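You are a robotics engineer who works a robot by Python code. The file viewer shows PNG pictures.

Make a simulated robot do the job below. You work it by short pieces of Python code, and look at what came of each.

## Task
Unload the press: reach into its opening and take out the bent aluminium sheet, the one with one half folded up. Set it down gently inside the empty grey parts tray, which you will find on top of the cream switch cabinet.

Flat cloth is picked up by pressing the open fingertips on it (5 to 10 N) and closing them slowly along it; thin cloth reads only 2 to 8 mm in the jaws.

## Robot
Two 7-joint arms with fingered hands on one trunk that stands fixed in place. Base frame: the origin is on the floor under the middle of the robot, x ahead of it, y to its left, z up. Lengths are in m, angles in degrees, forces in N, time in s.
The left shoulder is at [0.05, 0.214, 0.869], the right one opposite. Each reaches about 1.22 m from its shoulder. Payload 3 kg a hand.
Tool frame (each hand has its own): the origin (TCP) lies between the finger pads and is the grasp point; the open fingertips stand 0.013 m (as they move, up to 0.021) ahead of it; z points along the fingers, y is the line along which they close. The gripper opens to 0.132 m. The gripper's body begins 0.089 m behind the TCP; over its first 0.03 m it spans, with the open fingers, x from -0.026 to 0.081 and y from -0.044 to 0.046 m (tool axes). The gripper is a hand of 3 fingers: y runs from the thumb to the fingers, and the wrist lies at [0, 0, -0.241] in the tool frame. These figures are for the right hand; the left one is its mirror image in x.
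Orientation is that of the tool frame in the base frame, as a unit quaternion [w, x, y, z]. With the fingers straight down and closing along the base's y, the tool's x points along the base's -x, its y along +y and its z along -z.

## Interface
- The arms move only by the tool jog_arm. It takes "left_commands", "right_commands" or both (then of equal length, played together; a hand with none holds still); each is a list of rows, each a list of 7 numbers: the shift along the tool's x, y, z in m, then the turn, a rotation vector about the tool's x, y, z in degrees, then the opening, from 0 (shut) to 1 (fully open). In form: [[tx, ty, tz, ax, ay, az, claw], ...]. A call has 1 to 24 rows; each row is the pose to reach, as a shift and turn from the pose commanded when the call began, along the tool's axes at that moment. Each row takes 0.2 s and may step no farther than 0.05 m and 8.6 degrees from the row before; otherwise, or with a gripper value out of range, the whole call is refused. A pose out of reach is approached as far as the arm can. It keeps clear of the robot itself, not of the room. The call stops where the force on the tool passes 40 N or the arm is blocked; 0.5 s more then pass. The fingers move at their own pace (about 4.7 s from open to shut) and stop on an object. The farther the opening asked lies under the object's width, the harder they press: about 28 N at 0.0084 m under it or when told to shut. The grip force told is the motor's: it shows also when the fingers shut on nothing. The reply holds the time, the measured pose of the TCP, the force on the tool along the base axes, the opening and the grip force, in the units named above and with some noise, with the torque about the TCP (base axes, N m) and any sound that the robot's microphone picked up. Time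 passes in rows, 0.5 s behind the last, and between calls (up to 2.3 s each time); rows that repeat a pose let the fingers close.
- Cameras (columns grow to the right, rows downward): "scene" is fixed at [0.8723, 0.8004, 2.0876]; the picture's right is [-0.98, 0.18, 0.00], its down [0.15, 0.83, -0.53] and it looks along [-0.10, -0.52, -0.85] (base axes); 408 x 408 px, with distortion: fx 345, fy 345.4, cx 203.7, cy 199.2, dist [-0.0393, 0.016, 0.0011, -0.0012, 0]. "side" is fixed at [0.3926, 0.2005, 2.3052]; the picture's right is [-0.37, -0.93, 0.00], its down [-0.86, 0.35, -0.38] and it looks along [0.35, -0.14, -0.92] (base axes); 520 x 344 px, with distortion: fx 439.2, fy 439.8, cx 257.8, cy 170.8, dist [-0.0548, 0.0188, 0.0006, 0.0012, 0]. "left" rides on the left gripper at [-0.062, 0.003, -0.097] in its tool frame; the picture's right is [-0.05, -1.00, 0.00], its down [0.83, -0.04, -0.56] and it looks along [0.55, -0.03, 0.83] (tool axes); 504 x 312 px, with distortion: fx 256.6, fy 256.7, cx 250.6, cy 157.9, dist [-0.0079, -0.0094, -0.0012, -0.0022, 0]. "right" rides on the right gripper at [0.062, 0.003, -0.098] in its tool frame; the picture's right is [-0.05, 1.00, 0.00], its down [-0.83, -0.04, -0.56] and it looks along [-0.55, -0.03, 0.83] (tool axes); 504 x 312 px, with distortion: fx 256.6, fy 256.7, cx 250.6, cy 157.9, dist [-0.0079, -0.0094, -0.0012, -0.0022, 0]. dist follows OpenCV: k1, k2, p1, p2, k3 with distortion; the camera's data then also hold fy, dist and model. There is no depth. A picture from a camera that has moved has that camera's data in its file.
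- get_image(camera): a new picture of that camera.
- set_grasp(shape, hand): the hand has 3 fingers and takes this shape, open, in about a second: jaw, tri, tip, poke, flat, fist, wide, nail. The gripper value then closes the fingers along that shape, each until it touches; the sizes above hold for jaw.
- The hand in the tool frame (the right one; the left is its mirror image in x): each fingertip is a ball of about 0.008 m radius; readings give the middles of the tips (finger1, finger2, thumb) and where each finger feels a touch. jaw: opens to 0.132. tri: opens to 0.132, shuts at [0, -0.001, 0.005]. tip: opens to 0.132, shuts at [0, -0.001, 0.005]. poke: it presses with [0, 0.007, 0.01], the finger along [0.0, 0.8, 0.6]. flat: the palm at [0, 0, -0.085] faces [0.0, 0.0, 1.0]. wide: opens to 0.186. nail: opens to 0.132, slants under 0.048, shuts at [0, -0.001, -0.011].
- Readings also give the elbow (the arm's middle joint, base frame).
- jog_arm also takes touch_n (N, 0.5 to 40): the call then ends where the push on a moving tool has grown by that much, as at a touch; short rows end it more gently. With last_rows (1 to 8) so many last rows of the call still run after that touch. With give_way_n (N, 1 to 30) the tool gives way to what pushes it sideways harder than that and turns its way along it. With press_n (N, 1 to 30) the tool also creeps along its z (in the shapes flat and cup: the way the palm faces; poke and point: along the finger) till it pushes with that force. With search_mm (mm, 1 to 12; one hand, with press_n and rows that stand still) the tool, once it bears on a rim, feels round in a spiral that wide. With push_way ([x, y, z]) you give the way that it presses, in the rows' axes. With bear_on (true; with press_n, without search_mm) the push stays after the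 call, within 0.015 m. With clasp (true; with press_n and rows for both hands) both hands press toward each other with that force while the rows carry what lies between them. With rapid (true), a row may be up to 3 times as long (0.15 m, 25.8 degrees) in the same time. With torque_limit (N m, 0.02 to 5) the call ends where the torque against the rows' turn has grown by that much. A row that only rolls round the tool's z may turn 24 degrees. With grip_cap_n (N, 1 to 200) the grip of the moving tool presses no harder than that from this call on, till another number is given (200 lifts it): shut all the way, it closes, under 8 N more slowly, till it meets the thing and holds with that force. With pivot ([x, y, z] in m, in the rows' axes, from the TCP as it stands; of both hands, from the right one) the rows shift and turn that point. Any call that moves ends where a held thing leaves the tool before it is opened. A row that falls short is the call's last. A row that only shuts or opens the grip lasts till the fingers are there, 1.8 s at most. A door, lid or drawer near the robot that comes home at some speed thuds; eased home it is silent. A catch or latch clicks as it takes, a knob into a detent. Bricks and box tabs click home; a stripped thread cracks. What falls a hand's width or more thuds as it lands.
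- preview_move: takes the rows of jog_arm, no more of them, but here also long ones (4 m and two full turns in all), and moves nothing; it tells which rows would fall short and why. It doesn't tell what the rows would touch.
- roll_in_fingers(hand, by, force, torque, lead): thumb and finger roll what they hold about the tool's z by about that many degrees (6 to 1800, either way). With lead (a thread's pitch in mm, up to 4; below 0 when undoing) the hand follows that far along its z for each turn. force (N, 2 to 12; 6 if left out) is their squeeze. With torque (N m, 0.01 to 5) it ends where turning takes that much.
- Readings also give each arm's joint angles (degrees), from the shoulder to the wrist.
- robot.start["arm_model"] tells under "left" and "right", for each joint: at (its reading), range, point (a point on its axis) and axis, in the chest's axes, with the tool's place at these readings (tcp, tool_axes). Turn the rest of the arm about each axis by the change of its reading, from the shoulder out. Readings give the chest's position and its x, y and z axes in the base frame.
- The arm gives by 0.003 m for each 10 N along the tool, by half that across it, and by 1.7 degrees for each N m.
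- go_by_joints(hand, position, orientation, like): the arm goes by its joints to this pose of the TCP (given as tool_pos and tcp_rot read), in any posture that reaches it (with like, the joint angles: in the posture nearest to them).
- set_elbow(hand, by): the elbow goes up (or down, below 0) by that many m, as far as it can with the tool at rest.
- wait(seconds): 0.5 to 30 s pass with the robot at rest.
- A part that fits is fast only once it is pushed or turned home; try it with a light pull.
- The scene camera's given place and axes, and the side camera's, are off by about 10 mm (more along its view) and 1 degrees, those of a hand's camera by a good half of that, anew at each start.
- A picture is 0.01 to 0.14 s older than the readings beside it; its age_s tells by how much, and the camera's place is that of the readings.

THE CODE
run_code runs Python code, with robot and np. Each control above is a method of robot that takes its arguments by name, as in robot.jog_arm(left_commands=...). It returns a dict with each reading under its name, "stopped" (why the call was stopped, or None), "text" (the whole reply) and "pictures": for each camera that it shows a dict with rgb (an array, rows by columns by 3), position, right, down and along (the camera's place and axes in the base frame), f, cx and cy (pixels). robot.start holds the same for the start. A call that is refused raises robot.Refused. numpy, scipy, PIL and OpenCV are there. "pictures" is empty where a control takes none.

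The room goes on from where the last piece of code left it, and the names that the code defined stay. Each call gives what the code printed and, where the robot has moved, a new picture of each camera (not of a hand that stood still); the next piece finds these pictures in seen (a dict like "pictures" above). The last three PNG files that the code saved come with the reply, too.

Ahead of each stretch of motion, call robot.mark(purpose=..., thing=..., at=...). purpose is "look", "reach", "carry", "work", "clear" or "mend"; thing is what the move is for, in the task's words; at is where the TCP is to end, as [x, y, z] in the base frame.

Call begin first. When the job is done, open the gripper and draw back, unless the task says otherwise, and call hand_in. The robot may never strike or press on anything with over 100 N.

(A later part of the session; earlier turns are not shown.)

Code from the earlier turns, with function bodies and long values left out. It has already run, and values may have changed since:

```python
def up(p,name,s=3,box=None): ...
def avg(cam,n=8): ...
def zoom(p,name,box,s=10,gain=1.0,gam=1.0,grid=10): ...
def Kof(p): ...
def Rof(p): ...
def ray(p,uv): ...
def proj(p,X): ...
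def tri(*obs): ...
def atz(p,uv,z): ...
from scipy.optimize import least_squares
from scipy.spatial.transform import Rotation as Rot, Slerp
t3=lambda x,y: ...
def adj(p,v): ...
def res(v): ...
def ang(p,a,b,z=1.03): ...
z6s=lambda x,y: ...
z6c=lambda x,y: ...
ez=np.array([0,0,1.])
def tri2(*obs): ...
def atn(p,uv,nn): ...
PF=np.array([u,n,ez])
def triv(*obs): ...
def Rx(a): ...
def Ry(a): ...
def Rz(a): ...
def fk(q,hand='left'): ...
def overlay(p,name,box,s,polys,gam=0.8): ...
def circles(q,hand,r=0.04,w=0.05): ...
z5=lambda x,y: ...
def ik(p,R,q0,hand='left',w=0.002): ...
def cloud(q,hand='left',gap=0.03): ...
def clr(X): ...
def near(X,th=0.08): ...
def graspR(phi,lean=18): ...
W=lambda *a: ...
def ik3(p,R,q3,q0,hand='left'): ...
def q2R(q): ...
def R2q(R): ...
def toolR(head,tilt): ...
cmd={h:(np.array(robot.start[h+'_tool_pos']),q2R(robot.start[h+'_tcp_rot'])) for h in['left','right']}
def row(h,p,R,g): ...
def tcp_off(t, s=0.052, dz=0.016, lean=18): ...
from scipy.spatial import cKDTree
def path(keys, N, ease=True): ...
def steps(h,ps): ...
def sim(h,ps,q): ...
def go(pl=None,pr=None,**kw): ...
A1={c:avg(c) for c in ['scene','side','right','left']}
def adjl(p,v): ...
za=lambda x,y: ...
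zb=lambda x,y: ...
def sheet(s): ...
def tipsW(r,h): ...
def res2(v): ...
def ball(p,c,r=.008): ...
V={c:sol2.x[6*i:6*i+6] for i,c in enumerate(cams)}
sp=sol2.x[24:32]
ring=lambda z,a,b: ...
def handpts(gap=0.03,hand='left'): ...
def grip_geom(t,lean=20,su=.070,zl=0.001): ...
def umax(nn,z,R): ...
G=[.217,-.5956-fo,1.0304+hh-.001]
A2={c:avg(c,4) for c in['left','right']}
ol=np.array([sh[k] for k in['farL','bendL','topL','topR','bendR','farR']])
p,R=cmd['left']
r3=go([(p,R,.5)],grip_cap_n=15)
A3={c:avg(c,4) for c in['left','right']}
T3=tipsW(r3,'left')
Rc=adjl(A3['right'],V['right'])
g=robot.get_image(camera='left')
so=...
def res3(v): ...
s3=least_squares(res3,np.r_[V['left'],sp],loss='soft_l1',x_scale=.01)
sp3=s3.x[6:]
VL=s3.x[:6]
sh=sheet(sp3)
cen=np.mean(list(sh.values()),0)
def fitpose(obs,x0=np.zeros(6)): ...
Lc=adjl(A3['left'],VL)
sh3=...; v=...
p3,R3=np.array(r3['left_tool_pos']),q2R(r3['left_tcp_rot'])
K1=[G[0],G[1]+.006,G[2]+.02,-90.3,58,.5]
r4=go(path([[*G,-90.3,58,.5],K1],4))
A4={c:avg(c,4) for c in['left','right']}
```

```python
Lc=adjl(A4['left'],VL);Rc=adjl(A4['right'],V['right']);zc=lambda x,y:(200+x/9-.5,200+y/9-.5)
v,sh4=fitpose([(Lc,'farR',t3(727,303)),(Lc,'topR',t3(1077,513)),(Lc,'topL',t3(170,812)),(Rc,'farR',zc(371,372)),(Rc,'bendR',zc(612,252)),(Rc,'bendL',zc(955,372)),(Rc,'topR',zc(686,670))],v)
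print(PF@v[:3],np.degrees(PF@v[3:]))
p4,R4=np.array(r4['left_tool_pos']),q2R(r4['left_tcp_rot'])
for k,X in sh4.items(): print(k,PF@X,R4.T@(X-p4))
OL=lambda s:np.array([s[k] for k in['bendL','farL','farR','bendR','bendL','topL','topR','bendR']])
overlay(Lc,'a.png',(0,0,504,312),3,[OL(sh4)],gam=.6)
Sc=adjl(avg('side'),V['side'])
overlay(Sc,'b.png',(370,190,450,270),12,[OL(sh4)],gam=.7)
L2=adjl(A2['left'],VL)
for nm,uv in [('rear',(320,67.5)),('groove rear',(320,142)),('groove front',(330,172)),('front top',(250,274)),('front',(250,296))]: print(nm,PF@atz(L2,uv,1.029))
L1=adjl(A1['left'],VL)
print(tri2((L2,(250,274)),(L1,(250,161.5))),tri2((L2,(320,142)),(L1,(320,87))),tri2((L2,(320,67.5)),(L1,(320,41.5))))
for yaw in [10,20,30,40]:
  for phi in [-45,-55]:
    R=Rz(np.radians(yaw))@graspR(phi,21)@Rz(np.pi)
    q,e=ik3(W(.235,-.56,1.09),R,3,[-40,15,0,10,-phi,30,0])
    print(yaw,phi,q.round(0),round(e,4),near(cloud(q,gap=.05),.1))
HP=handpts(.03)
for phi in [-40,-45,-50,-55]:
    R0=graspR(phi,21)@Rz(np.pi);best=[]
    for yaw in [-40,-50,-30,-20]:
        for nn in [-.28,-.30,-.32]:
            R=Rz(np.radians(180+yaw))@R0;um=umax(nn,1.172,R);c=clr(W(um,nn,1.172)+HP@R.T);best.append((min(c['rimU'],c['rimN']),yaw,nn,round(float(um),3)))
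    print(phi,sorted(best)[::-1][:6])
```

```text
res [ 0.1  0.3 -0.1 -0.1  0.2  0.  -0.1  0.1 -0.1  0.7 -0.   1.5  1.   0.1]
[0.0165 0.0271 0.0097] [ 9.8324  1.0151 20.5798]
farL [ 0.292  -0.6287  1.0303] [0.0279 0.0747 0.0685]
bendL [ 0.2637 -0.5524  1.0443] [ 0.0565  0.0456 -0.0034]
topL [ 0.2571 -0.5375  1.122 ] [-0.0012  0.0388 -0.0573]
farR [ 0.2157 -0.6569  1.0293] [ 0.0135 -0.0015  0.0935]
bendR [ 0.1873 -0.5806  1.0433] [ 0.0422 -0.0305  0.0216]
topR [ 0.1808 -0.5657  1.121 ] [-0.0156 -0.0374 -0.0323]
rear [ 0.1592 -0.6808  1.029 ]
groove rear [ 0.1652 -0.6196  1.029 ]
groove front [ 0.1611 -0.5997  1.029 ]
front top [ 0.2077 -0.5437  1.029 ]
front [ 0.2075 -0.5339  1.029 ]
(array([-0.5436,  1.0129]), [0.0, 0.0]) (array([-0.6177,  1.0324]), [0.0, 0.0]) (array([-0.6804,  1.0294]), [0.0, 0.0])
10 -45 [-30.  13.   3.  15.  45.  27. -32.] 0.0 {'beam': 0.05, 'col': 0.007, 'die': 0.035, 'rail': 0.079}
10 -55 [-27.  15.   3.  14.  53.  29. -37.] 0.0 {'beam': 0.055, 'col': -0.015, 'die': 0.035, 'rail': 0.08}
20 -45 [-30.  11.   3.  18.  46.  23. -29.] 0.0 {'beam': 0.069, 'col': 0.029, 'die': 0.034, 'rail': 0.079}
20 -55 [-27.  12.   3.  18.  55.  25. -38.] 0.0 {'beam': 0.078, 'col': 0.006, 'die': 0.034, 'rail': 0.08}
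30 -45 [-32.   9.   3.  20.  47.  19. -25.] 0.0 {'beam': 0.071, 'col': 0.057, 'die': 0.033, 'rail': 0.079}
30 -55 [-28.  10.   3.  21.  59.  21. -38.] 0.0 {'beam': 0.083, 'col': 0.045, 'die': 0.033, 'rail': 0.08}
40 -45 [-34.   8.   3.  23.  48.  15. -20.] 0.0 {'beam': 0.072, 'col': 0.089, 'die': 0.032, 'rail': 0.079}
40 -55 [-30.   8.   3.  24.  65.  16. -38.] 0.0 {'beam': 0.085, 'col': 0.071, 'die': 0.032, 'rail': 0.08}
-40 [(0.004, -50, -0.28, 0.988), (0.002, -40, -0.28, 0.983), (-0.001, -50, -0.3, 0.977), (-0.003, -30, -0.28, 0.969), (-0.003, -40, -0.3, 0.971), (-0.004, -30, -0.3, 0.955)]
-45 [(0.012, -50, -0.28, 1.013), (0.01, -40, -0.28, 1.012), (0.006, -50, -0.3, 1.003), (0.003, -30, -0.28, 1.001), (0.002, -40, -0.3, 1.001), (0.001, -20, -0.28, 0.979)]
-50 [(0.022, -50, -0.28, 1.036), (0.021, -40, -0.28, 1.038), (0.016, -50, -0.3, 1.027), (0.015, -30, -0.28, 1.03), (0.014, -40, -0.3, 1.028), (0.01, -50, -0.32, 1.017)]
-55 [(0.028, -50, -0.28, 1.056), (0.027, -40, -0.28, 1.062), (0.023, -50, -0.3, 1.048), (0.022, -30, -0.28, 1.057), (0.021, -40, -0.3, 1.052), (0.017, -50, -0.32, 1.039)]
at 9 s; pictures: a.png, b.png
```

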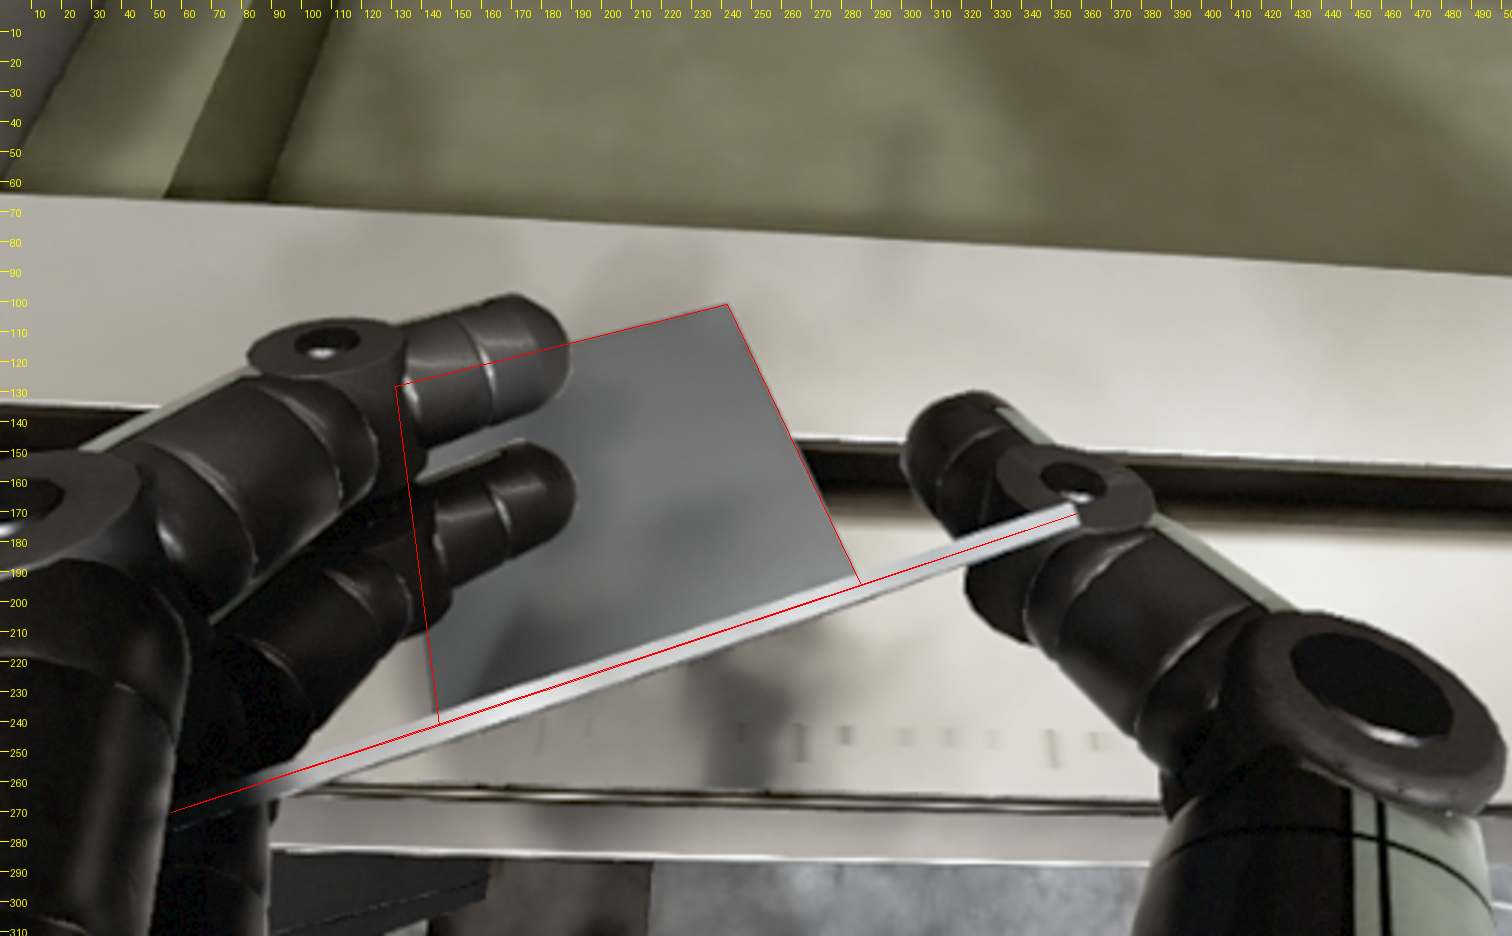

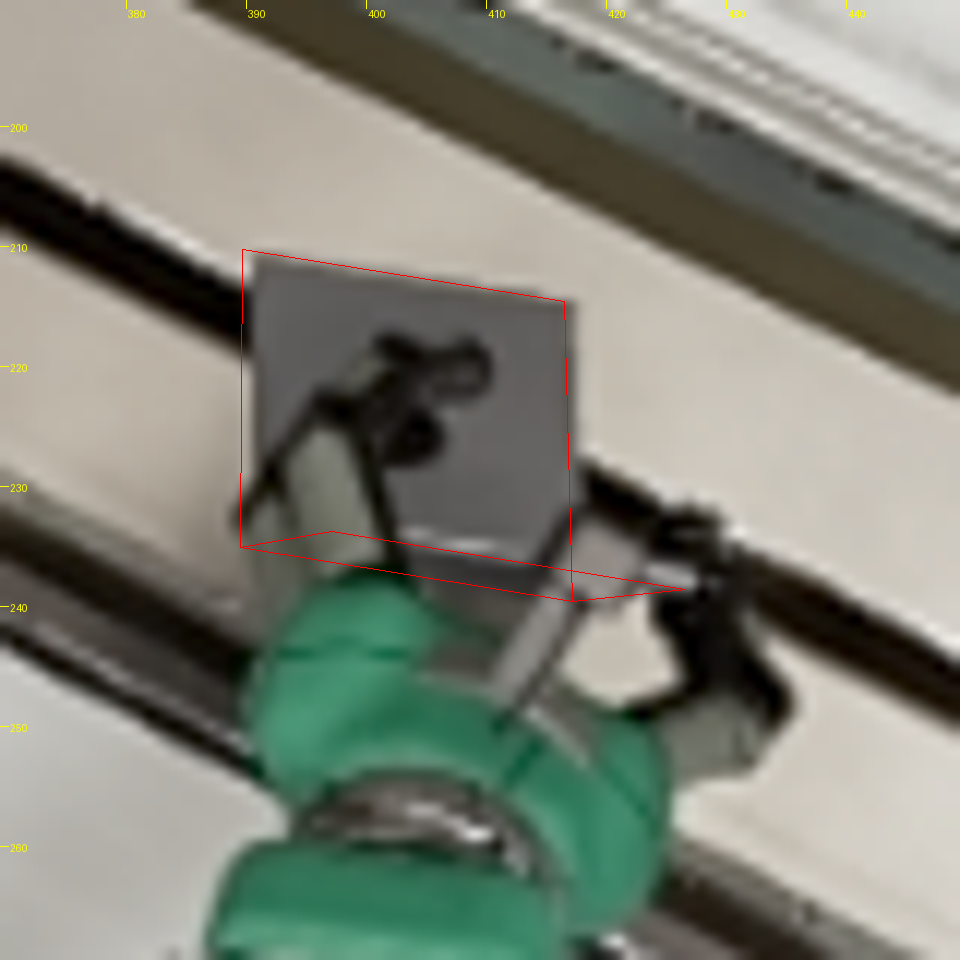

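```python
c0=np.array([.235,-.595]);ks=[]
for f in [0,.5,1]:
    a=np.radians(15*f);xy=c0+Rz(a)[:2,:2]@(np.array(K1[:2])-c0)+np.array([-.004,-.002])*f
    ks.append([*xy,K1[2]-.018*f,-90.3+15*f,58,.5])
K2=ks[-1];pl=path(ks,7)
sl=sim('left',pl,r4['left_joint angles']);rc=cloud(r4['right_joint angles'],'right',.132)
print(K2,sl[-1][0].round(0),near(sl[-1][2],.1),cKDTree(rc).query(sl[-1][2])[0].min())
pl+=[(pl[-1][0],pl[-1][1],.84)]
pv=robot.preview_move(left_commands=[row('left',*a) for a in pl])['text'];print(pv)
if pv.startswith('every'):
    robot.mark(purpose='mend',thing='bent aluminium sheet',at=pl[-1][0].tolist())
    r5=go(pl)
    A5={c:avg(c,4) for c in['left','right']}
    zoom(A5['left'],'a.png',(0,0,504,312),3,gam=.6)
    zoom(A5['right'],'b.png',(200,200,350,312),9,gam=.6)
```

```text
[np.float64(0.21098128965675947), np.float64(-0.5918358153898347), np.float64(1.0718125321831042), -75.3, 58, 0.5] [-47.   6. -12.  27.  42.  -1.  76.] {'beam': 0.079, 'die': 0.019, 'rail': 0.068} 0.09284395765865194
every row is in reach
left fingertips at the last pose, as now bent (base frame): [[0.555, -0.323, 1.08], [0.546, -0.314, 1.059], [0.511, -0.369, 1.07]]
left at [ 0.2124 -0.5908  1.0726] err [0.0014 0.0011 0.0008] [ 0.1737  0.1022 -0.1315]
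time: 11.9
left_tool_pos: [0.5305, -0.3357, 1.0726]
left_tcp_rot: [0.458, 0.282, 0.829, -0.155]
left_wrist_force: [0.0, 0.3, -0.3]
left_moment: [-0.03, 0.04, 0.0]
left_finger_gap: 0.1096
left_finger_force: 0.0
left_shape: jaw
left_fingertips: [[-0.0122, 0.0628, 0.0053], [0.0118, 0.0627, 0.0055], [0.0006, -0.0651, 0.0046]]
left_joint angles: [-47.1, 6.1, -11.8, 27.1, 39.1, -1.0, 78.8]
left_elbow: [0.1799, -0.0625, 1.3659]
right_tool_pos: [0.2267, -0.3739, 1.168]
right_tcp_rot: [0.087, -0.041, 0.995, 0.002]
right_wrist_force: [-0.4, 0.3, 0.4]
right_moment: [-0.02, 0.0, 0.03]
right_finger_gap: 0.1318
right_finger_force: 0.0
right_shape: jaw
right_fingertips: [[0.0122, 0.074, 0.0049], [-0.0122, 0.074, 0.0047], [0.0001, -0.0756, 0.0042]]
right_joint angles: [27.7, -10.7, 18.8, 27.5, -29.2, 32.0, -109.2]
right_elbow: [-0.0639, -0.3153, 1.4477]
left joints allow a turn about the tool's z of: [250.0, -180.0]
chest position: [-0.0004, -0.0001, 0.954]
chest axes: [[1.0, 0.0, 0.0], [0.0, 1.0, 0.0], [0.0, 0.0, 1.0]]
at 12 s; pictures: scene, left, side, a.png, b.png
```

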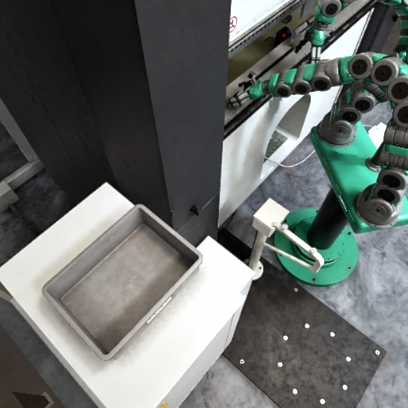

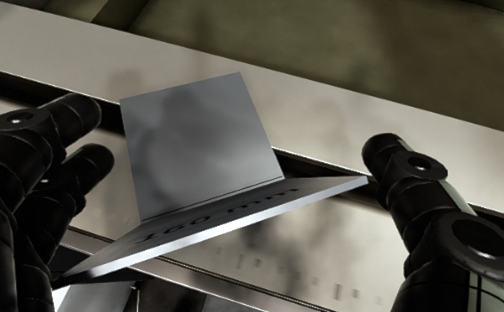

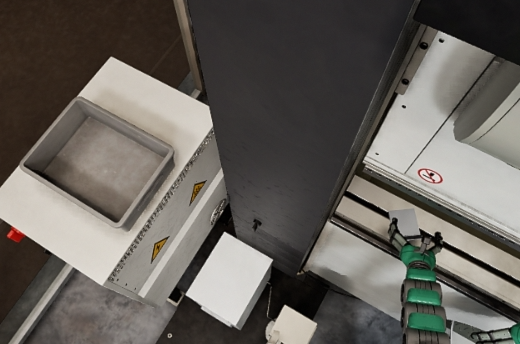

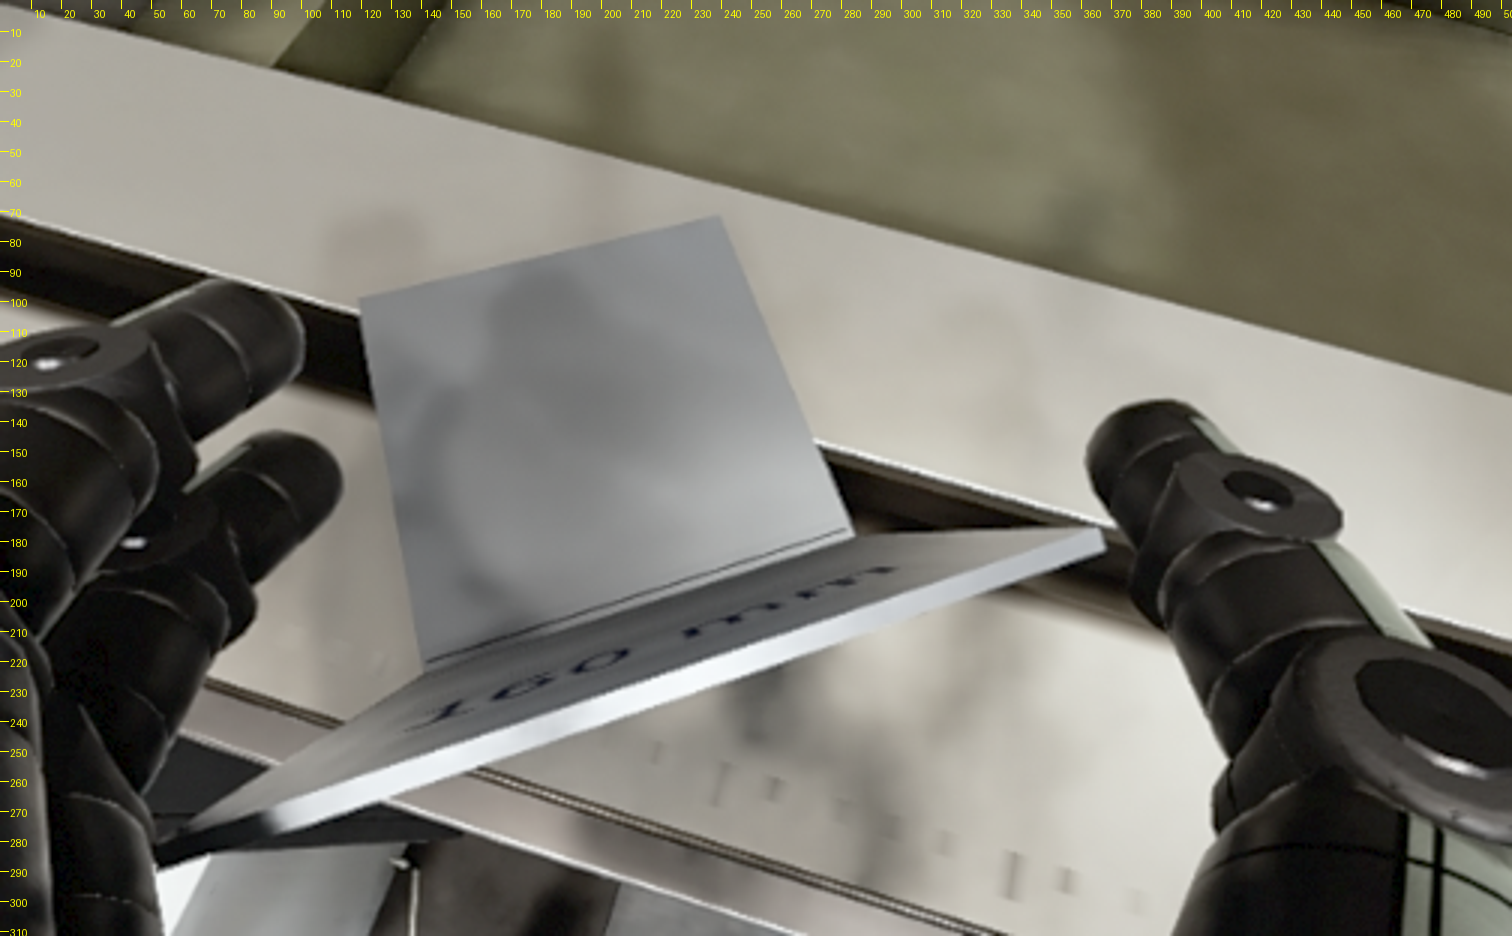

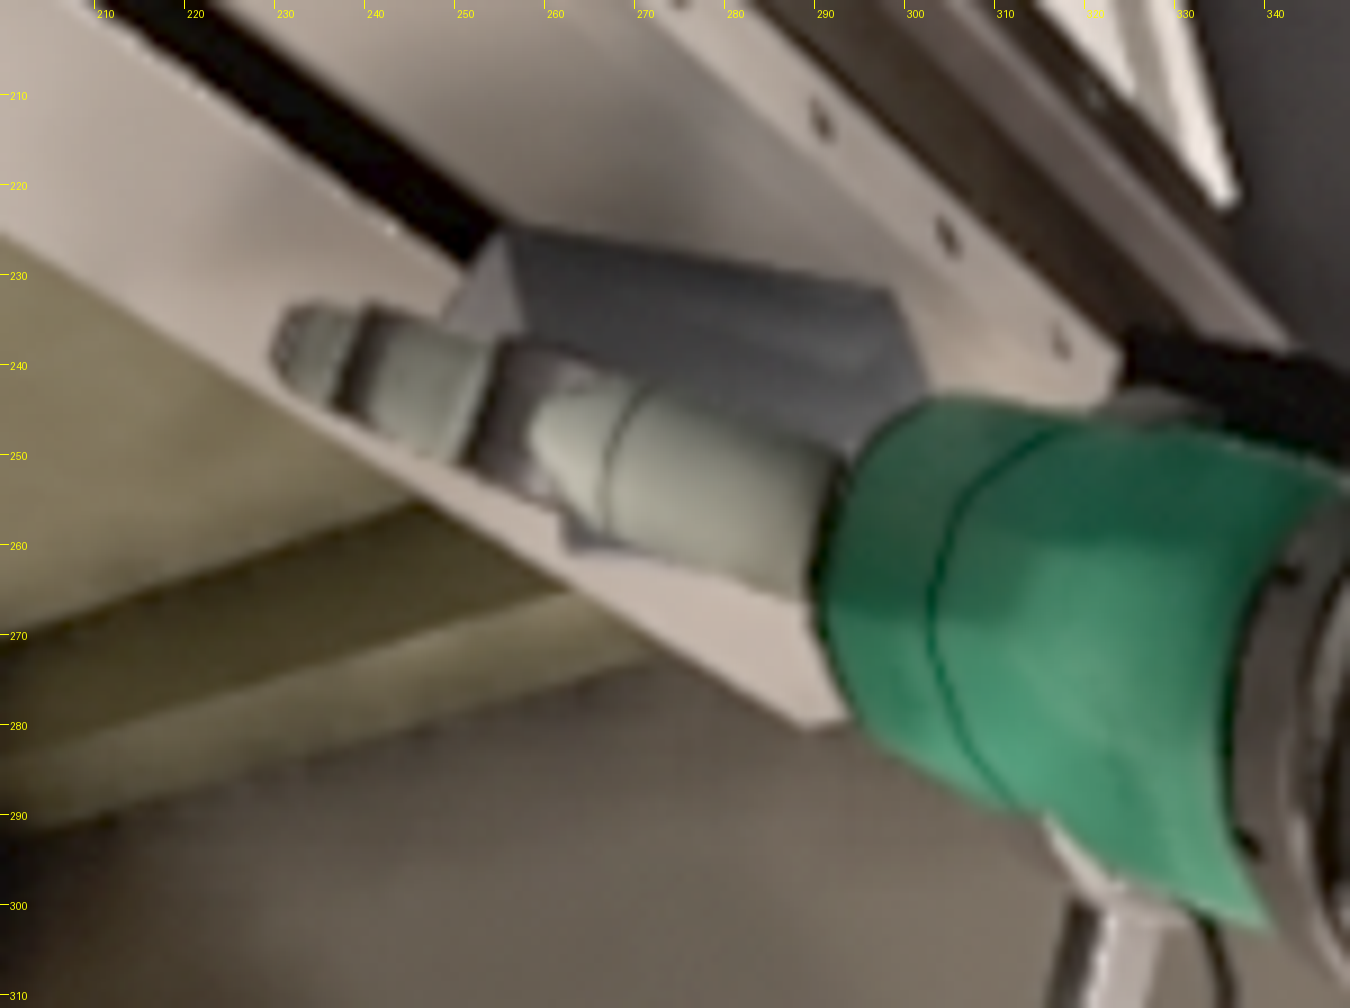

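```python
Lc=adjl(A5['left'],VL);Rc=adjl(A5['right'],V['right'])
v,sh5=fitpose([(Lc,'farR',t3(720,215)),(Lc,'farL',t3(358,298)),(Lc,'topR',t3(1103,539)),(Lc,'bendR',t3(855,540)),(Lc,'bendL',t3(426,676)),(Lc,'topL',t3(160,858)),(Rc,'bendR',zc(503,233)),(Rc,'bendL',zc(888,292)),(Rc,'topR',zc(570,550))],v)
print(PF@v[:3],np.degrees(PF@v[3:]))
p5,R5=np.array(r5['left_tool_pos']),q2R(r5['left_tcp_rot'])
for k,X in sh5.items(): print(k,PF@X,R5.T@(X-p5))
print('finger2 prox',proj(Rc,p5+np.array([[.022,.06,-.04],[.022,.04,-.085],[.028,0,-.1]])@R5.T))
def pinch(s,phi,a=.028,b=.060):
    e=(s['topR']-s['topL'])+(s['bendR']-s['bendL']);e[2]=0;e/=np.linalg.norm(e)
    out=np.cross(e,ez);l=np.radians(21);f=np.sin(l)*out+np.cos(l)*ez;y=-(np.cos(l)*out-np.sin(l)*ez)
    z=-np.cos(np.radians(phi))*f+np.sin(np.radians(phi))*e
    return s['topL']+a*e-(.0793-b)*f,np.c_[np.cross(y,z),y,z]
pg,Rg=pinch(sh5,54);print(PF@pg,PF@Rg)
for k,X in sh5.items(): print(k,Rg.T@(X-pg))
for q3 in [-10,0,10,20,30]:
    q,e=ik3(pg,Rg,q3,[-40,15,0,10,55,30,0]);print(q.round(0),round(e,4),near(cloud(q,gap=.06),.1))
def sheetpts(s,m=14):
    o=[]
    for a in np.linspace(0,1,m):
        for b in np.linspace(0,1,m):
            for k in('far','top'): o.append((1-a)*((1-b)*s['bendL']+b*s[k+'L'])+a*((1-b)*s['bendR']+b*s[k+'R']))
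    return np.array(o)
def segd(P_,a,b):
    a,b=np.array(a),np.array(b);t=np.clip((P_-a)@(b-a)/((b-a)@(b-a)),0,1);return np.linalg.norm(P_-a-t[:,None]*(b-a),axis=1).min()
def fingclr(SP,p,R,g):
    Q=(SP-p)@R;y=g*.066+.008;o=[]
    for x,sg in((-.012,1),(.012,1),(0,-1)):
        ym=sg*(y*.85+.012)
        o.append(min(segd(Q,[x,sg*y,.008],[x,ym,-.04])-.0105,segd(Q,[x,ym,-.04],[x,sg*.033,-.092])-.012))
    o.append(segd(Q,[0,-.03,-.112],[0,.03,-.112])-.028);o.append(segd(Q,[-.066,0,-.1],[-.03,0,-.13])-.018)
    return np.array(o)
SP=sheetpts(sh5);print(fingclr(SP,p5,R5,.84),fingclr(SP,pg,Rg,.4))
```

```text
res [ 0.   0.7  0.9  0.6  0.2 -0.  -0.7 -2.6 -0.3 -2.7 -0.   0.4 -0.  -0.8  1.2  0.6  0.2  0.2]
[ 0.0129  0.02   -0.0009] [ 0.2442 -0.0211 35.3547]
farL [ 0.2997 -0.6237  1.0296] [0.0078 0.0761 0.0685]
bendL [ 0.2522 -0.5561  1.0299] [0.0487 0.0472 0.0028]
topL [ 0.2355 -0.5324  1.1038] [ 0.0006  0.0371 -0.0595]
farR [ 0.233  -0.6705  1.0295] [-0.0074 -0.0002  0.0926]
bendR [ 0.1856 -0.6028  1.0298] [ 0.0336 -0.0291  0.027 ]
topR [ 0.1688 -0.5792  1.1036] [-0.0145 -0.0392 -0.0353]
finger2 prox [[318.9332 255.3863]
 [333.8664 258.2389]
 [325.0412 247.6351]]
[ 0.2165 -0.5542  1.0858] [[ 0.6477  0.5363 -0.5412]
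 [ 0.1003 -0.7642 -0.6371]
 [-0.7553  0.3584 -0.5487]]
farL [0.0893 0.0776 0.0301]
bendL [0.0651 0.0006 0.0125]
topL [ 0.0008 -0.     -0.034 ]
farR [0.0415 0.0776 0.0961]
bendR [0.0173 0.0005 0.0785]
topR [-0.0469 -0.      0.032 ]
[-18.   8. -10.  23.  84.  21. -42.] 0.0 {'beam': 0.09, 'col': 0.076, 'die': 0.031, 'rail': 0.074}
[-27.   9.   0.  23.  68.  18. -40.] 0.0 {'beam': 0.09, 'col': 0.077, 'die': 0.031, 'rail': 0.074}
[-37.   8.  10.  23.  48.  16. -33.] 0.0 {'beam': 0.09, 'col': 0.081, 'die': 0.031, 'rail': 0.074}
[-48.   8.  20.  22.  24.  14. -21.] 0.0 {'beam': 0.09, 'col': 0.072, 'die': 0.031, 'rail': 0.074}
[-60.   6.  30.  20.  -3.  14.  -7.] 0.0 {'beam': 0.09, 'col': 0.066, 'die': 0.031, 'rail': 0.074}
[0.0069 0.0056 0.017  0.025  0.0596] [0.024  0.0239 0.0242 0.05   0.0755]
at 12 s; pictures: none, as the robot has not moved
```

```python
from scipy.optimize import minimize
pg,Rg=pinch(sh5,54,.031,.060)
rv=Rot.from_matrix(R5.T@Rg).as_rotvec();print(np.degrees(np.linalg.norm(rv)))
N=16;ts=np.arange(1,N+1)/N;ts=.6*ts+.4*(.5-.5*np.cos(np.pi*ts))
gs=np.r_[np.full(8,.86),np.linspace(.82,.54,8)]
def swing(x):
    c1=p5+x[:3];c2=pg+x[3:6];o=[]
    for t,g in zip(ts,gs):
        p=(1-t)**3*p5+3*(1-t)**2*t*c1+3*(1-t)*t*t*c2+t**3*pg
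        o.append((p,R5@Rot.from_rotvec(rv*t**x[6]).as_matrix(),float(g)))
    return o
def cost(x):
    c=np.array([fingclr(SP,*a).min() for a in swing(x)]);tg=np.minimum(.014,.006+.04*ts)
    return 1e4*(np.maximum(tg-c,0)**2).sum()+10*(x[:6]**2).sum()+.3*(x[6]-1)**2
o=minimize(cost,np.r_[-.04*R5[:,2],-.02*Rg[:,2],1.],method='L-BFGS-B');print(o.x,o.fun)
pl=swing(o.x);print(steps('left',pl))
for a,b in zip(pl,sim('left',pl,r5['left_joint angles'])): print(PF@a[0],fingclr(SP,*a).round(3),b[0].round(0),round(b[1],4),near(b[2]))
print(robot.preview_move(left_commands=[row('left',*a) for a in pl])['text'])
```

```text
71.61936702382405
[ 0.0002  0.0075 -0.0009  0.      0.0007 -0.0001  0.9997] 0.0005917309274774042
(np.float64(0.004034987258659912), np.float64(5.479789396306078))
[ 0.2129 -0.5899  1.0726] [0.009 0.008 0.018 0.024 0.059] [-49.   6.  -8.  28.  33.  -2.  76.] 0.0 {'die': 0.021, 'rail': 0.07}
[ 0.2135 -0.5887  1.0727] [0.011 0.01  0.017 0.024 0.059] [-50.   6.  -4.  28.  27.  -3.  73.] 0.0 {'die': 0.022, 'rail': 0.071}
[ 0.214  -0.5869  1.0731] [0.014 0.012 0.016 0.024 0.059] [-50.   6.  -1.  28.  20.  -3.  70.] 0.0 {'die': 0.023, 'rail': 0.072}
[ 0.2145 -0.5845  1.0737] [0.018 0.016 0.016 0.025 0.06 ] [-50.   6.   3.  29.  13.  -4.  67.] 0.0 {'die': 0.023, 'rail': 0.072}
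[ 0.2149 -0.5816  1.0746] [0.021 0.019 0.017 0.027 0.061] [-50.   5.   7.  29.   5.  -4.  63.] 0.0 {'die': 0.022, 'rail': 0.071}
[ 0.2151 -0.5783  1.0758] [0.025 0.023 0.02  0.029 0.062] [-50.   5.  11.  29.  -2.  -3.  59.] 0.0 {'die': 0.021, 'rail': 0.07}
[ 0.2152 -0.5747  1.0773] [0.029 0.027 0.024 0.032 0.064] [-50.   5.  15.  28.  -9.  -2.  55.] 0.0 {'die': 0.021, 'rail': 0.07}
[ 0.2152 -0.571   1.0788] [0.032 0.031 0.03  0.035 0.065] [-51.   5.  19.  28. -15.  -1.  49.] 0.0 {'die': 0.02, 'rail': 0.069}
[ 0.2151 -0.5673  1.0804] [0.035 0.034 0.034 0.038 0.068] [-52.   5.  23.  27. -20.   1.  43.] 0.0 {'die': 0.02, 'rail': 0.069}
[ 0.2149 -0.564   1.0818] [0.037 0.036 0.036 0.041 0.07 ] [-54.   5.  27.  26. -23.   4.  35.] 0.0 {'die': 0.022, 'rail': 0.069}
[ 0.2147 -0.5612  1.0831] [0.038 0.037 0.038 0.043 0.072] [-57.   4.  30.  25. -23.   6.  28.] 0.0 {'die': 0.024, 'rail': 0.07}
[ 0.2145 -0.559   1.0842] [0.039 0.037 0.039 0.045 0.073] [-59.   4.  32.  23. -23.   8.  20.] 0.0 {'die': 0.027, 'rail': 0.07}
[ 0.2144 -0.5574  1.0849] [0.039 0.038 0.039 0.047 0.074] [-62.   4.  33.  22. -21.  10.  14.] 0.0 {'die': 0.029, 'rail': 0.071}
[ 0.2142 -0.5564  1.0854] [0.039 0.038 0.037 0.047 0.075] [-64.   4.  34.  21. -20.  12.   8.] 0.0 {'die': 0.031, 'rail': 0.071}
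[ 0.2141 -0.556   1.0857] [0.037 0.035 0.036 0.048 0.075] [-66.   5.  34.  19. -18.  14.   3.] 0.0 {'col': 0.073, 'die': 0.031, 'rail': 0.071}
[ 0.2141 -0.5559  1.0858] [0.033 0.033 0.033 0.048 0.075] [-67.   5.  35.  18. -16.  15.  -1.] 0.0 {'col': 0.066, 'die': 0.031, 'rail': 0.072}
every row is in reach
left fingertips at the last pose, as now bent (base frame): [[0.562, -0.334, 1.115], [0.573, -0.322, 1.097], [0.453, -0.292, 1.061]]
at 12 s; pictures: scene, side
```

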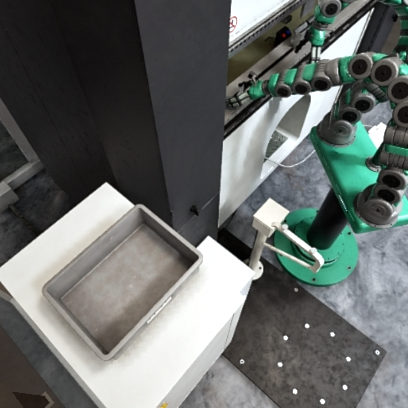

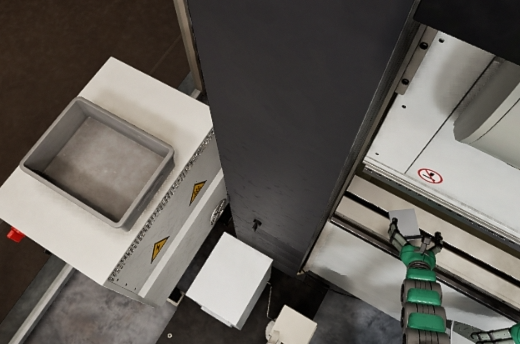

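```python
gs=np.r_[np.full(5,.84),np.linspace(.80,.40,11)]
base=swing(o.x);best=None
for b in [0,6,10]:
    pl=[(p,R@Ry(np.radians(b*np.sin(np.pi*t**.7))),g) for (p,R,g),t in zip(base,ts)]
    s=sim('left',pl,r5['left_joint angles']);fc=[round(float(fingclr(SP,*a).min()),3) for a in pl];mc=min(min(v for k,v in clr(x[2]).items() if k!='die') for x in s)
    print(b,steps('left',pl),s[-1][0].round(0),fc,mc,min(clr(x[2])['die'] for x in s))
    if min(fc)>=.008 and mc>.04 and steps('left',pl)[1]<8.3: best=pl
pl=best
pv=robot.preview_move(left_commands=[row('left',*a) for a in pl])['text'];print(pv)
if pv.startswith('every'):
    robot.mark(purpose='mend',thing='bent aluminium sheet',at=pl[-1][0].tolist())
    r6=go(pl)
    A6={c:avg(c,4) for c in['left','right']};T6=tipsW(r6,'left')
    Lc=adjl(A6['left'],VL);Rc=adjl(A6['right'],V['right'])
    overlay(Lc,'a.png',(0,0,504,312),3,[OL(sh5)],gam=.6)
    overlay(Rc,'b.png',(200,200,350,312),9,[ball(Rc,t) for t in T6]+[OL(sh5)],gam=.6)
```

```text
0 (np.float64(0.004034987258659912), np.float64(5.479789396306078)) [-67.   5.  35.  18. -16.  15.  -1.] [0.007, 0.009, 0.012, 0.015, 0.016, 0.016, 0.019, 0.022, 0.026, 0.028, 0.029, 0.03, 0.029, 0.028, 0.026, 0.024] 0.066 0.021
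6 (np.float64(0.004034987258659912), np.float64(5.577482032165651)) [-61.   6.  30.  20.  -4.  14.  -7.] [0.006, 0.008, 0.011, 0.014, 0.016, 0.016, 0.019, 0.023, 0.026, 0.028, 0.029, 0.03, 0.029, 0.028, 0.026, 0.024] 0.067 0.021
10 (np.float64(0.004034987258659912), np.float64(5.670866316067454)) [-57.   7.  27.  20.   4.  14. -11.] [0.006, 0.007, 0.01, 0.014, 0.016, 0.017, 0.019, 0.023, 0.026, 0.028, 0.03, 0.03, 0.029, 0.028, 0.026, 0.024] 0.067 0.021
Traceback (most recent call last):
  File "code26", line 10, in <module>
    pv=robot.preview_move(left_commands=[row('left',*a) for a in pl])['text'];print(pv)
                                                                 ^^
TypeError: 'NoneType' object is not iterable
at 12 s; pictures: none, as the robot has not moved
```

```python
pl=[(p,R@Ry(np.radians(10*np.sin(np.pi*t**.8))),g) for (p,R,g),t in zip(base,ts)]
print([round(float(fingclr(SP,*a).min()),3) for a in pl])
pv=robot.preview_move(left_commands=[row('left',*a) for a in pl])['text'];print(pv)
if pv.startswith('every'):
    robot.mark(purpose='mend',thing='bent aluminium sheet',at=pl[-1][0].tolist())
    r6=go(pl)
    A6={c:avg(c,4) for c in['left','right']};T6=tipsW(r6,'left')
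    Lc=adjl(A6['left'],VL);Rc=adjl(A6['right'],V['right'])
    overlay(Lc,'a.png',(0,0,504,312),3,[OL(sh5)],gam=.6)
    overlay(Rc,'b.png',(200,200,350,312),9,[ball(Rc,t) for t in T6]+[OL(sh5)],gam=.6)
```

```text
[0.006, 0.008, 0.01, 0.014, 0.016, 0.016, 0.019, 0.023, 0.026, 0.028, 0.03, 0.03, 0.029, 0.028, 0.026, 0.024]
every row is in reach
left fingertips at the last pose, as now bent (base frame): [[0.562, -0.334, 1.115], [0.573, -0.322, 1.097], [0.453, -0.292, 1.061]]
left at [ 0.214  -0.5563  1.0869] err [-0.     -0.0004  0.0011] [-0.2771 -0.0961 -0.05  ]
time: 15.5
left_tool_pos: [0.5106, -0.3075, 1.0869]
left_tcp_rot: [0.398, 0.753, 0.453, -0.263]
left_wrist_force: [-1.0, 0.1, -0.3]
left_moment: [0.02, 0.0, 0.01]
left_finger_gap: 0.0492
left_finger_force: 0.0
left_shape: jaw
left_fingertips: [[-0.0118, 0.0325, 0.0056], [0.0121, 0.0341, 0.0045], [0.0, -0.0326, 0.0038]]
left_joint angles: [-63.9, 5.4, 32.5, 19.1, -9.7, 14.7, -3.9]
left_elbow: [0.3847, 0.1348, 1.2985]
right_tool_pos: [0.2267, -0.3739, 1.168]
right_tcp_rot: [0.087, -0.041, 0.995, 0.002]
right_wrist_force: [0.0, -0.1, 0.1]
right_moment: [0.01, -0.04, 0.0]
right_finger_gap: 0.1318
right_finger_force: 0.0
right_shape: jaw
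right_fingertips: [[0.0122, 0.074, 0.0049], [-0.0122, 0.074, 0.0047], [0.0001, -0.0756, 0.0042]]
right_joint angles: [27.6, -10.7, 18.8, 27.5, -29.2, 32.0, -109.2]
right_elbow: [-0.0639, -0.3153, 1.4477]
left joints allow a turn about the tool's z of: [170.0, -210.0]
chest position: [-0.0004, -0.0001, 0.954]
chest axes: [[1.0, 0.0, 0.0], [0.0, 1.0, 0.0], [0.0, 0.0, 1.0]]
at 15 s; pictures: scene, left, side, a.png, b.png
```

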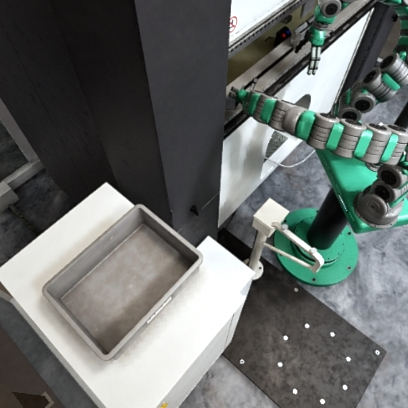

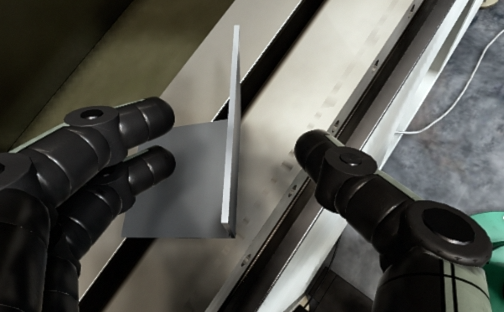

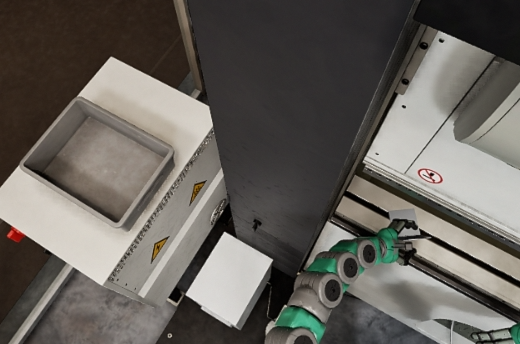

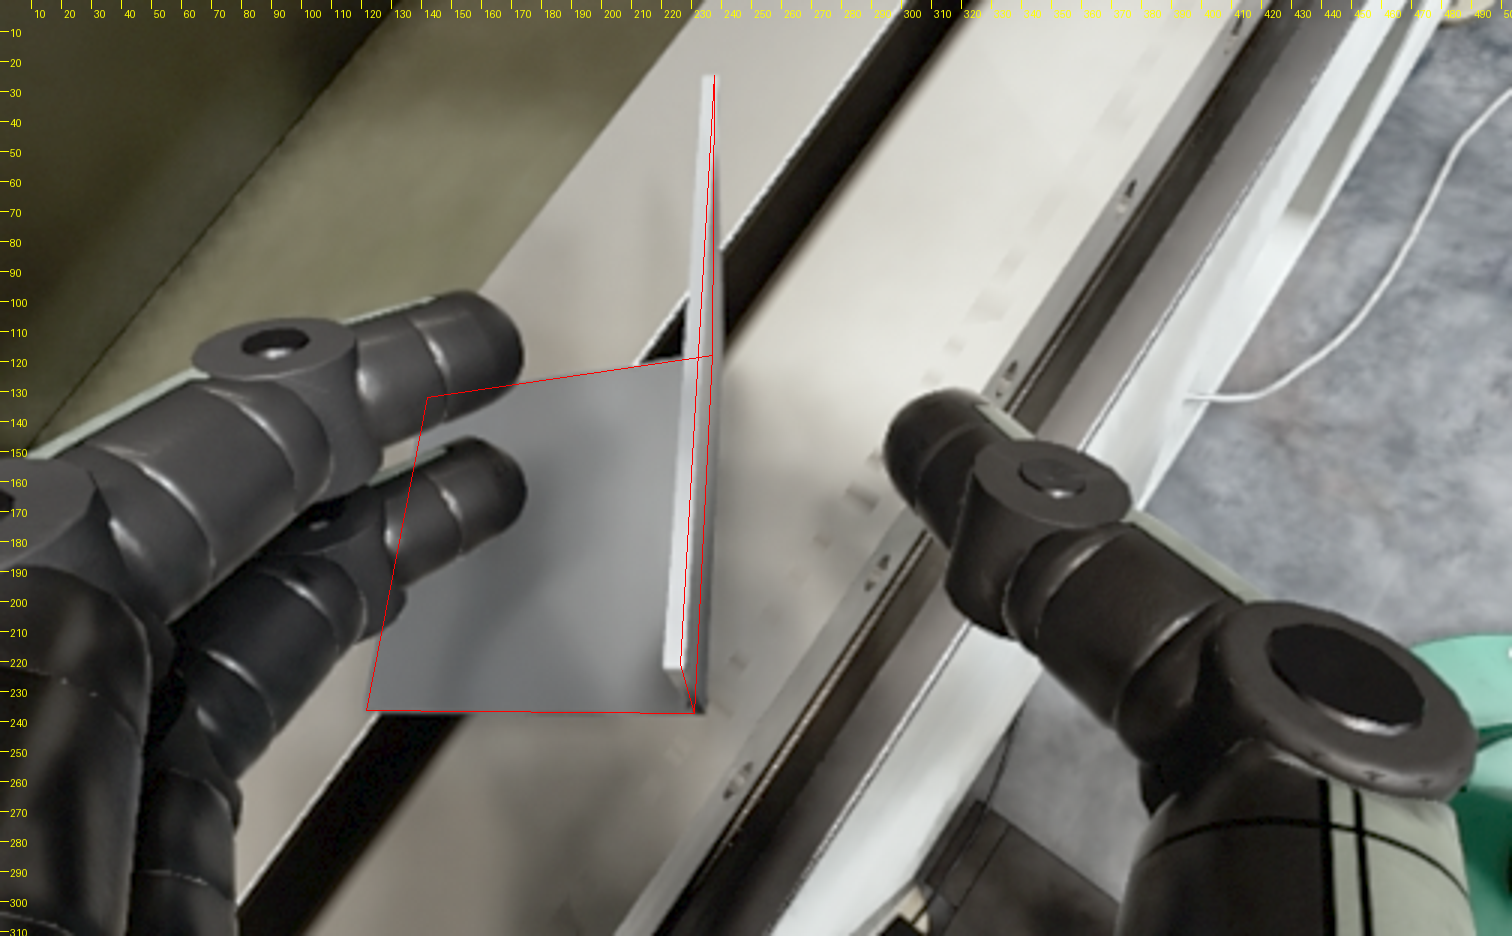

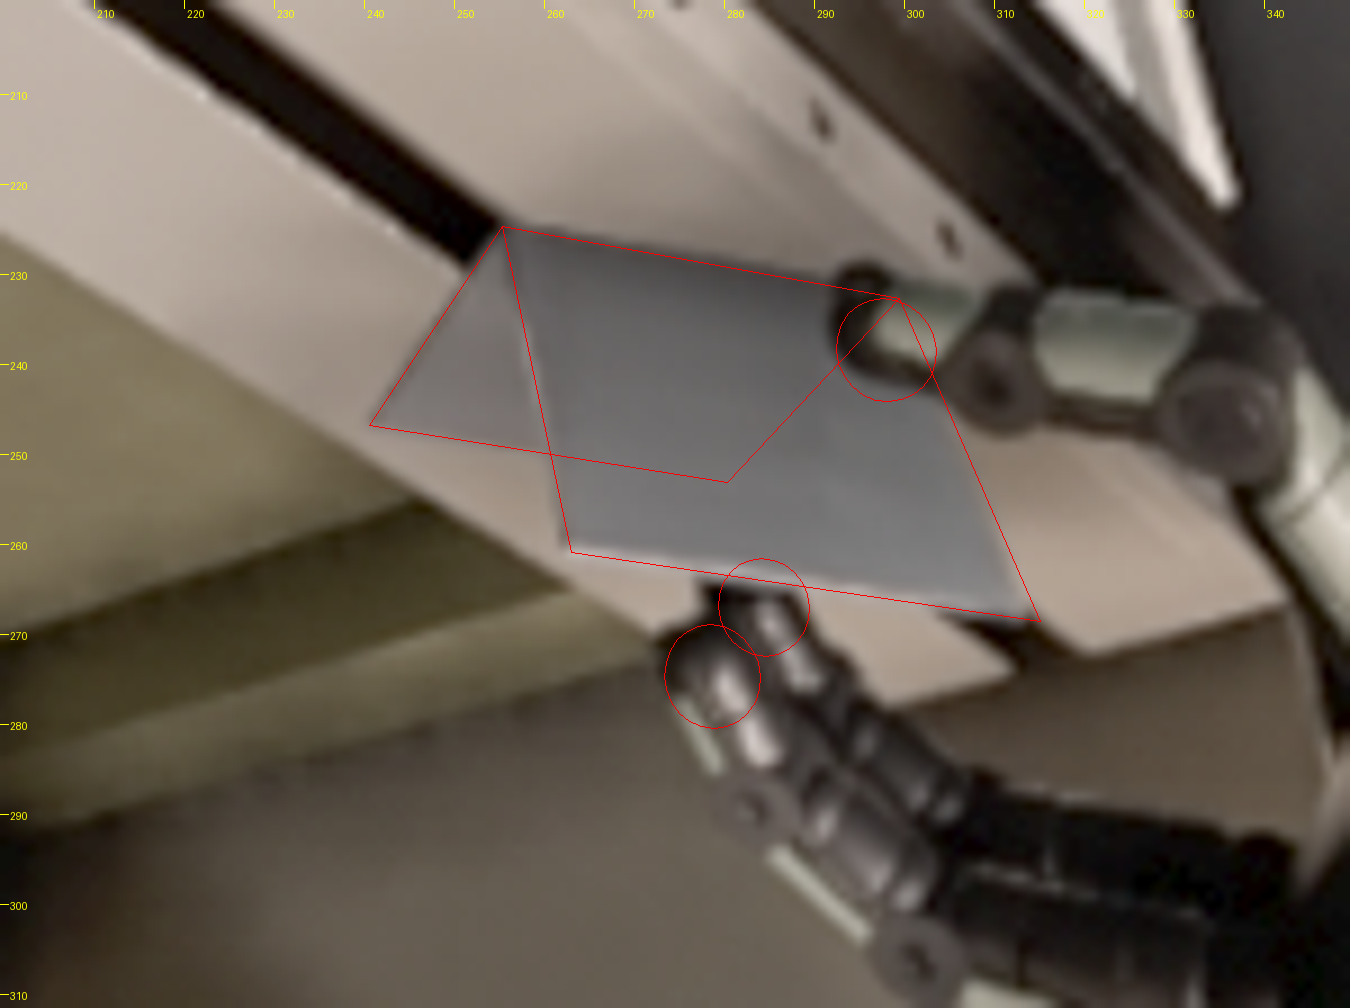

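```python
p,R=cmd['left']
r7=go([(p,R,0.)]*2,grip_cap_n=24)
A7={c:avg(c,4) for c in['left','right']};T7=tipsW(r7,'left')
Lc=adjl(A7['left'],VL);Rc=adjl(A7['right'],V['right'])
overlay(Lc,'a.png',(0,0,504,312),3,[OL(sh5)],gam=.6)
overlay(Rc,'b.png',(200,200,350,312),9,[ball(Rc,t) for t in T7]+[OL(sh5)],gam=.6)
```

```text
left at [ 0.2142 -0.5563  1.0871] err [ 0.0002 -0.0005  0.0013] [-0.3331 -0.1027  0.0664]
time: 18.3
left_tool_pos: [0.5108, -0.3074, 1.0871]
left_tcp_rot: [0.399, 0.753, 0.454, -0.263]
left_wrist_force: [0.5, -0.1, -1.1]
left_mean force: [0.05, 0.03, 0.08]
left_moment: [0.01, -0.03, -0.02]
left_finger_gap: 0.0
left_finger_force: 24.7
left_shape: jaw
left_fingertips: [[-0.012, 0.0089, 0.0049], [0.0119, 0.0077, 0.0052], [-0.0002, -0.0047, 0.003]]
left_touch: [[-0.0114, 0.0035, 0.0052], [0.0102, 0.0017, 0.0047], [-0.0003, 0.0006, 0.0037]]
left_joint angles: [-63.8, 5.4, 32.5, 19.1, -9.8, 14.7, -3.8]
left_elbow: [0.3851, 0.1334, 1.302]
right_tool_pos: [0.2267, -0.3739, 1.168]
right_tcp_rot: [0.087, -0.041, 0.995, 0.002]
right_wrist_force: [0.4, -0.3, 0.7]
right_mean force: [-0.02, 0.12, -0.07]
right_moment: [-0.01, 0.04, 0.02]
right_finger_gap: 0.1318
right_finger_force: 0.0
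right_shape: jaw
right_fingertips: [[0.0122, 0.074, 0.0049], [-0.0122, 0.074, 0.0047], [0.0001, -0.0756, 0.0042]]
right_joint angles: [27.6, -10.7, 18.8, 27.5, -29.2, 32.0, -109.2]
right_elbow: [-0.0639, -0.3153, 1.4477]
left joints allow a turn about the tool's z of: [170.0, -210.0]
chest position: [-0.0004, -0.0001, 0.954]
chest axes: [[1.0, 0.0, 0.0], [0.0, 1.0, 0.0], [0.0, 0.0, 1.0]]
at 18 s; pictures: scene, left, side, a.png, b.png
```

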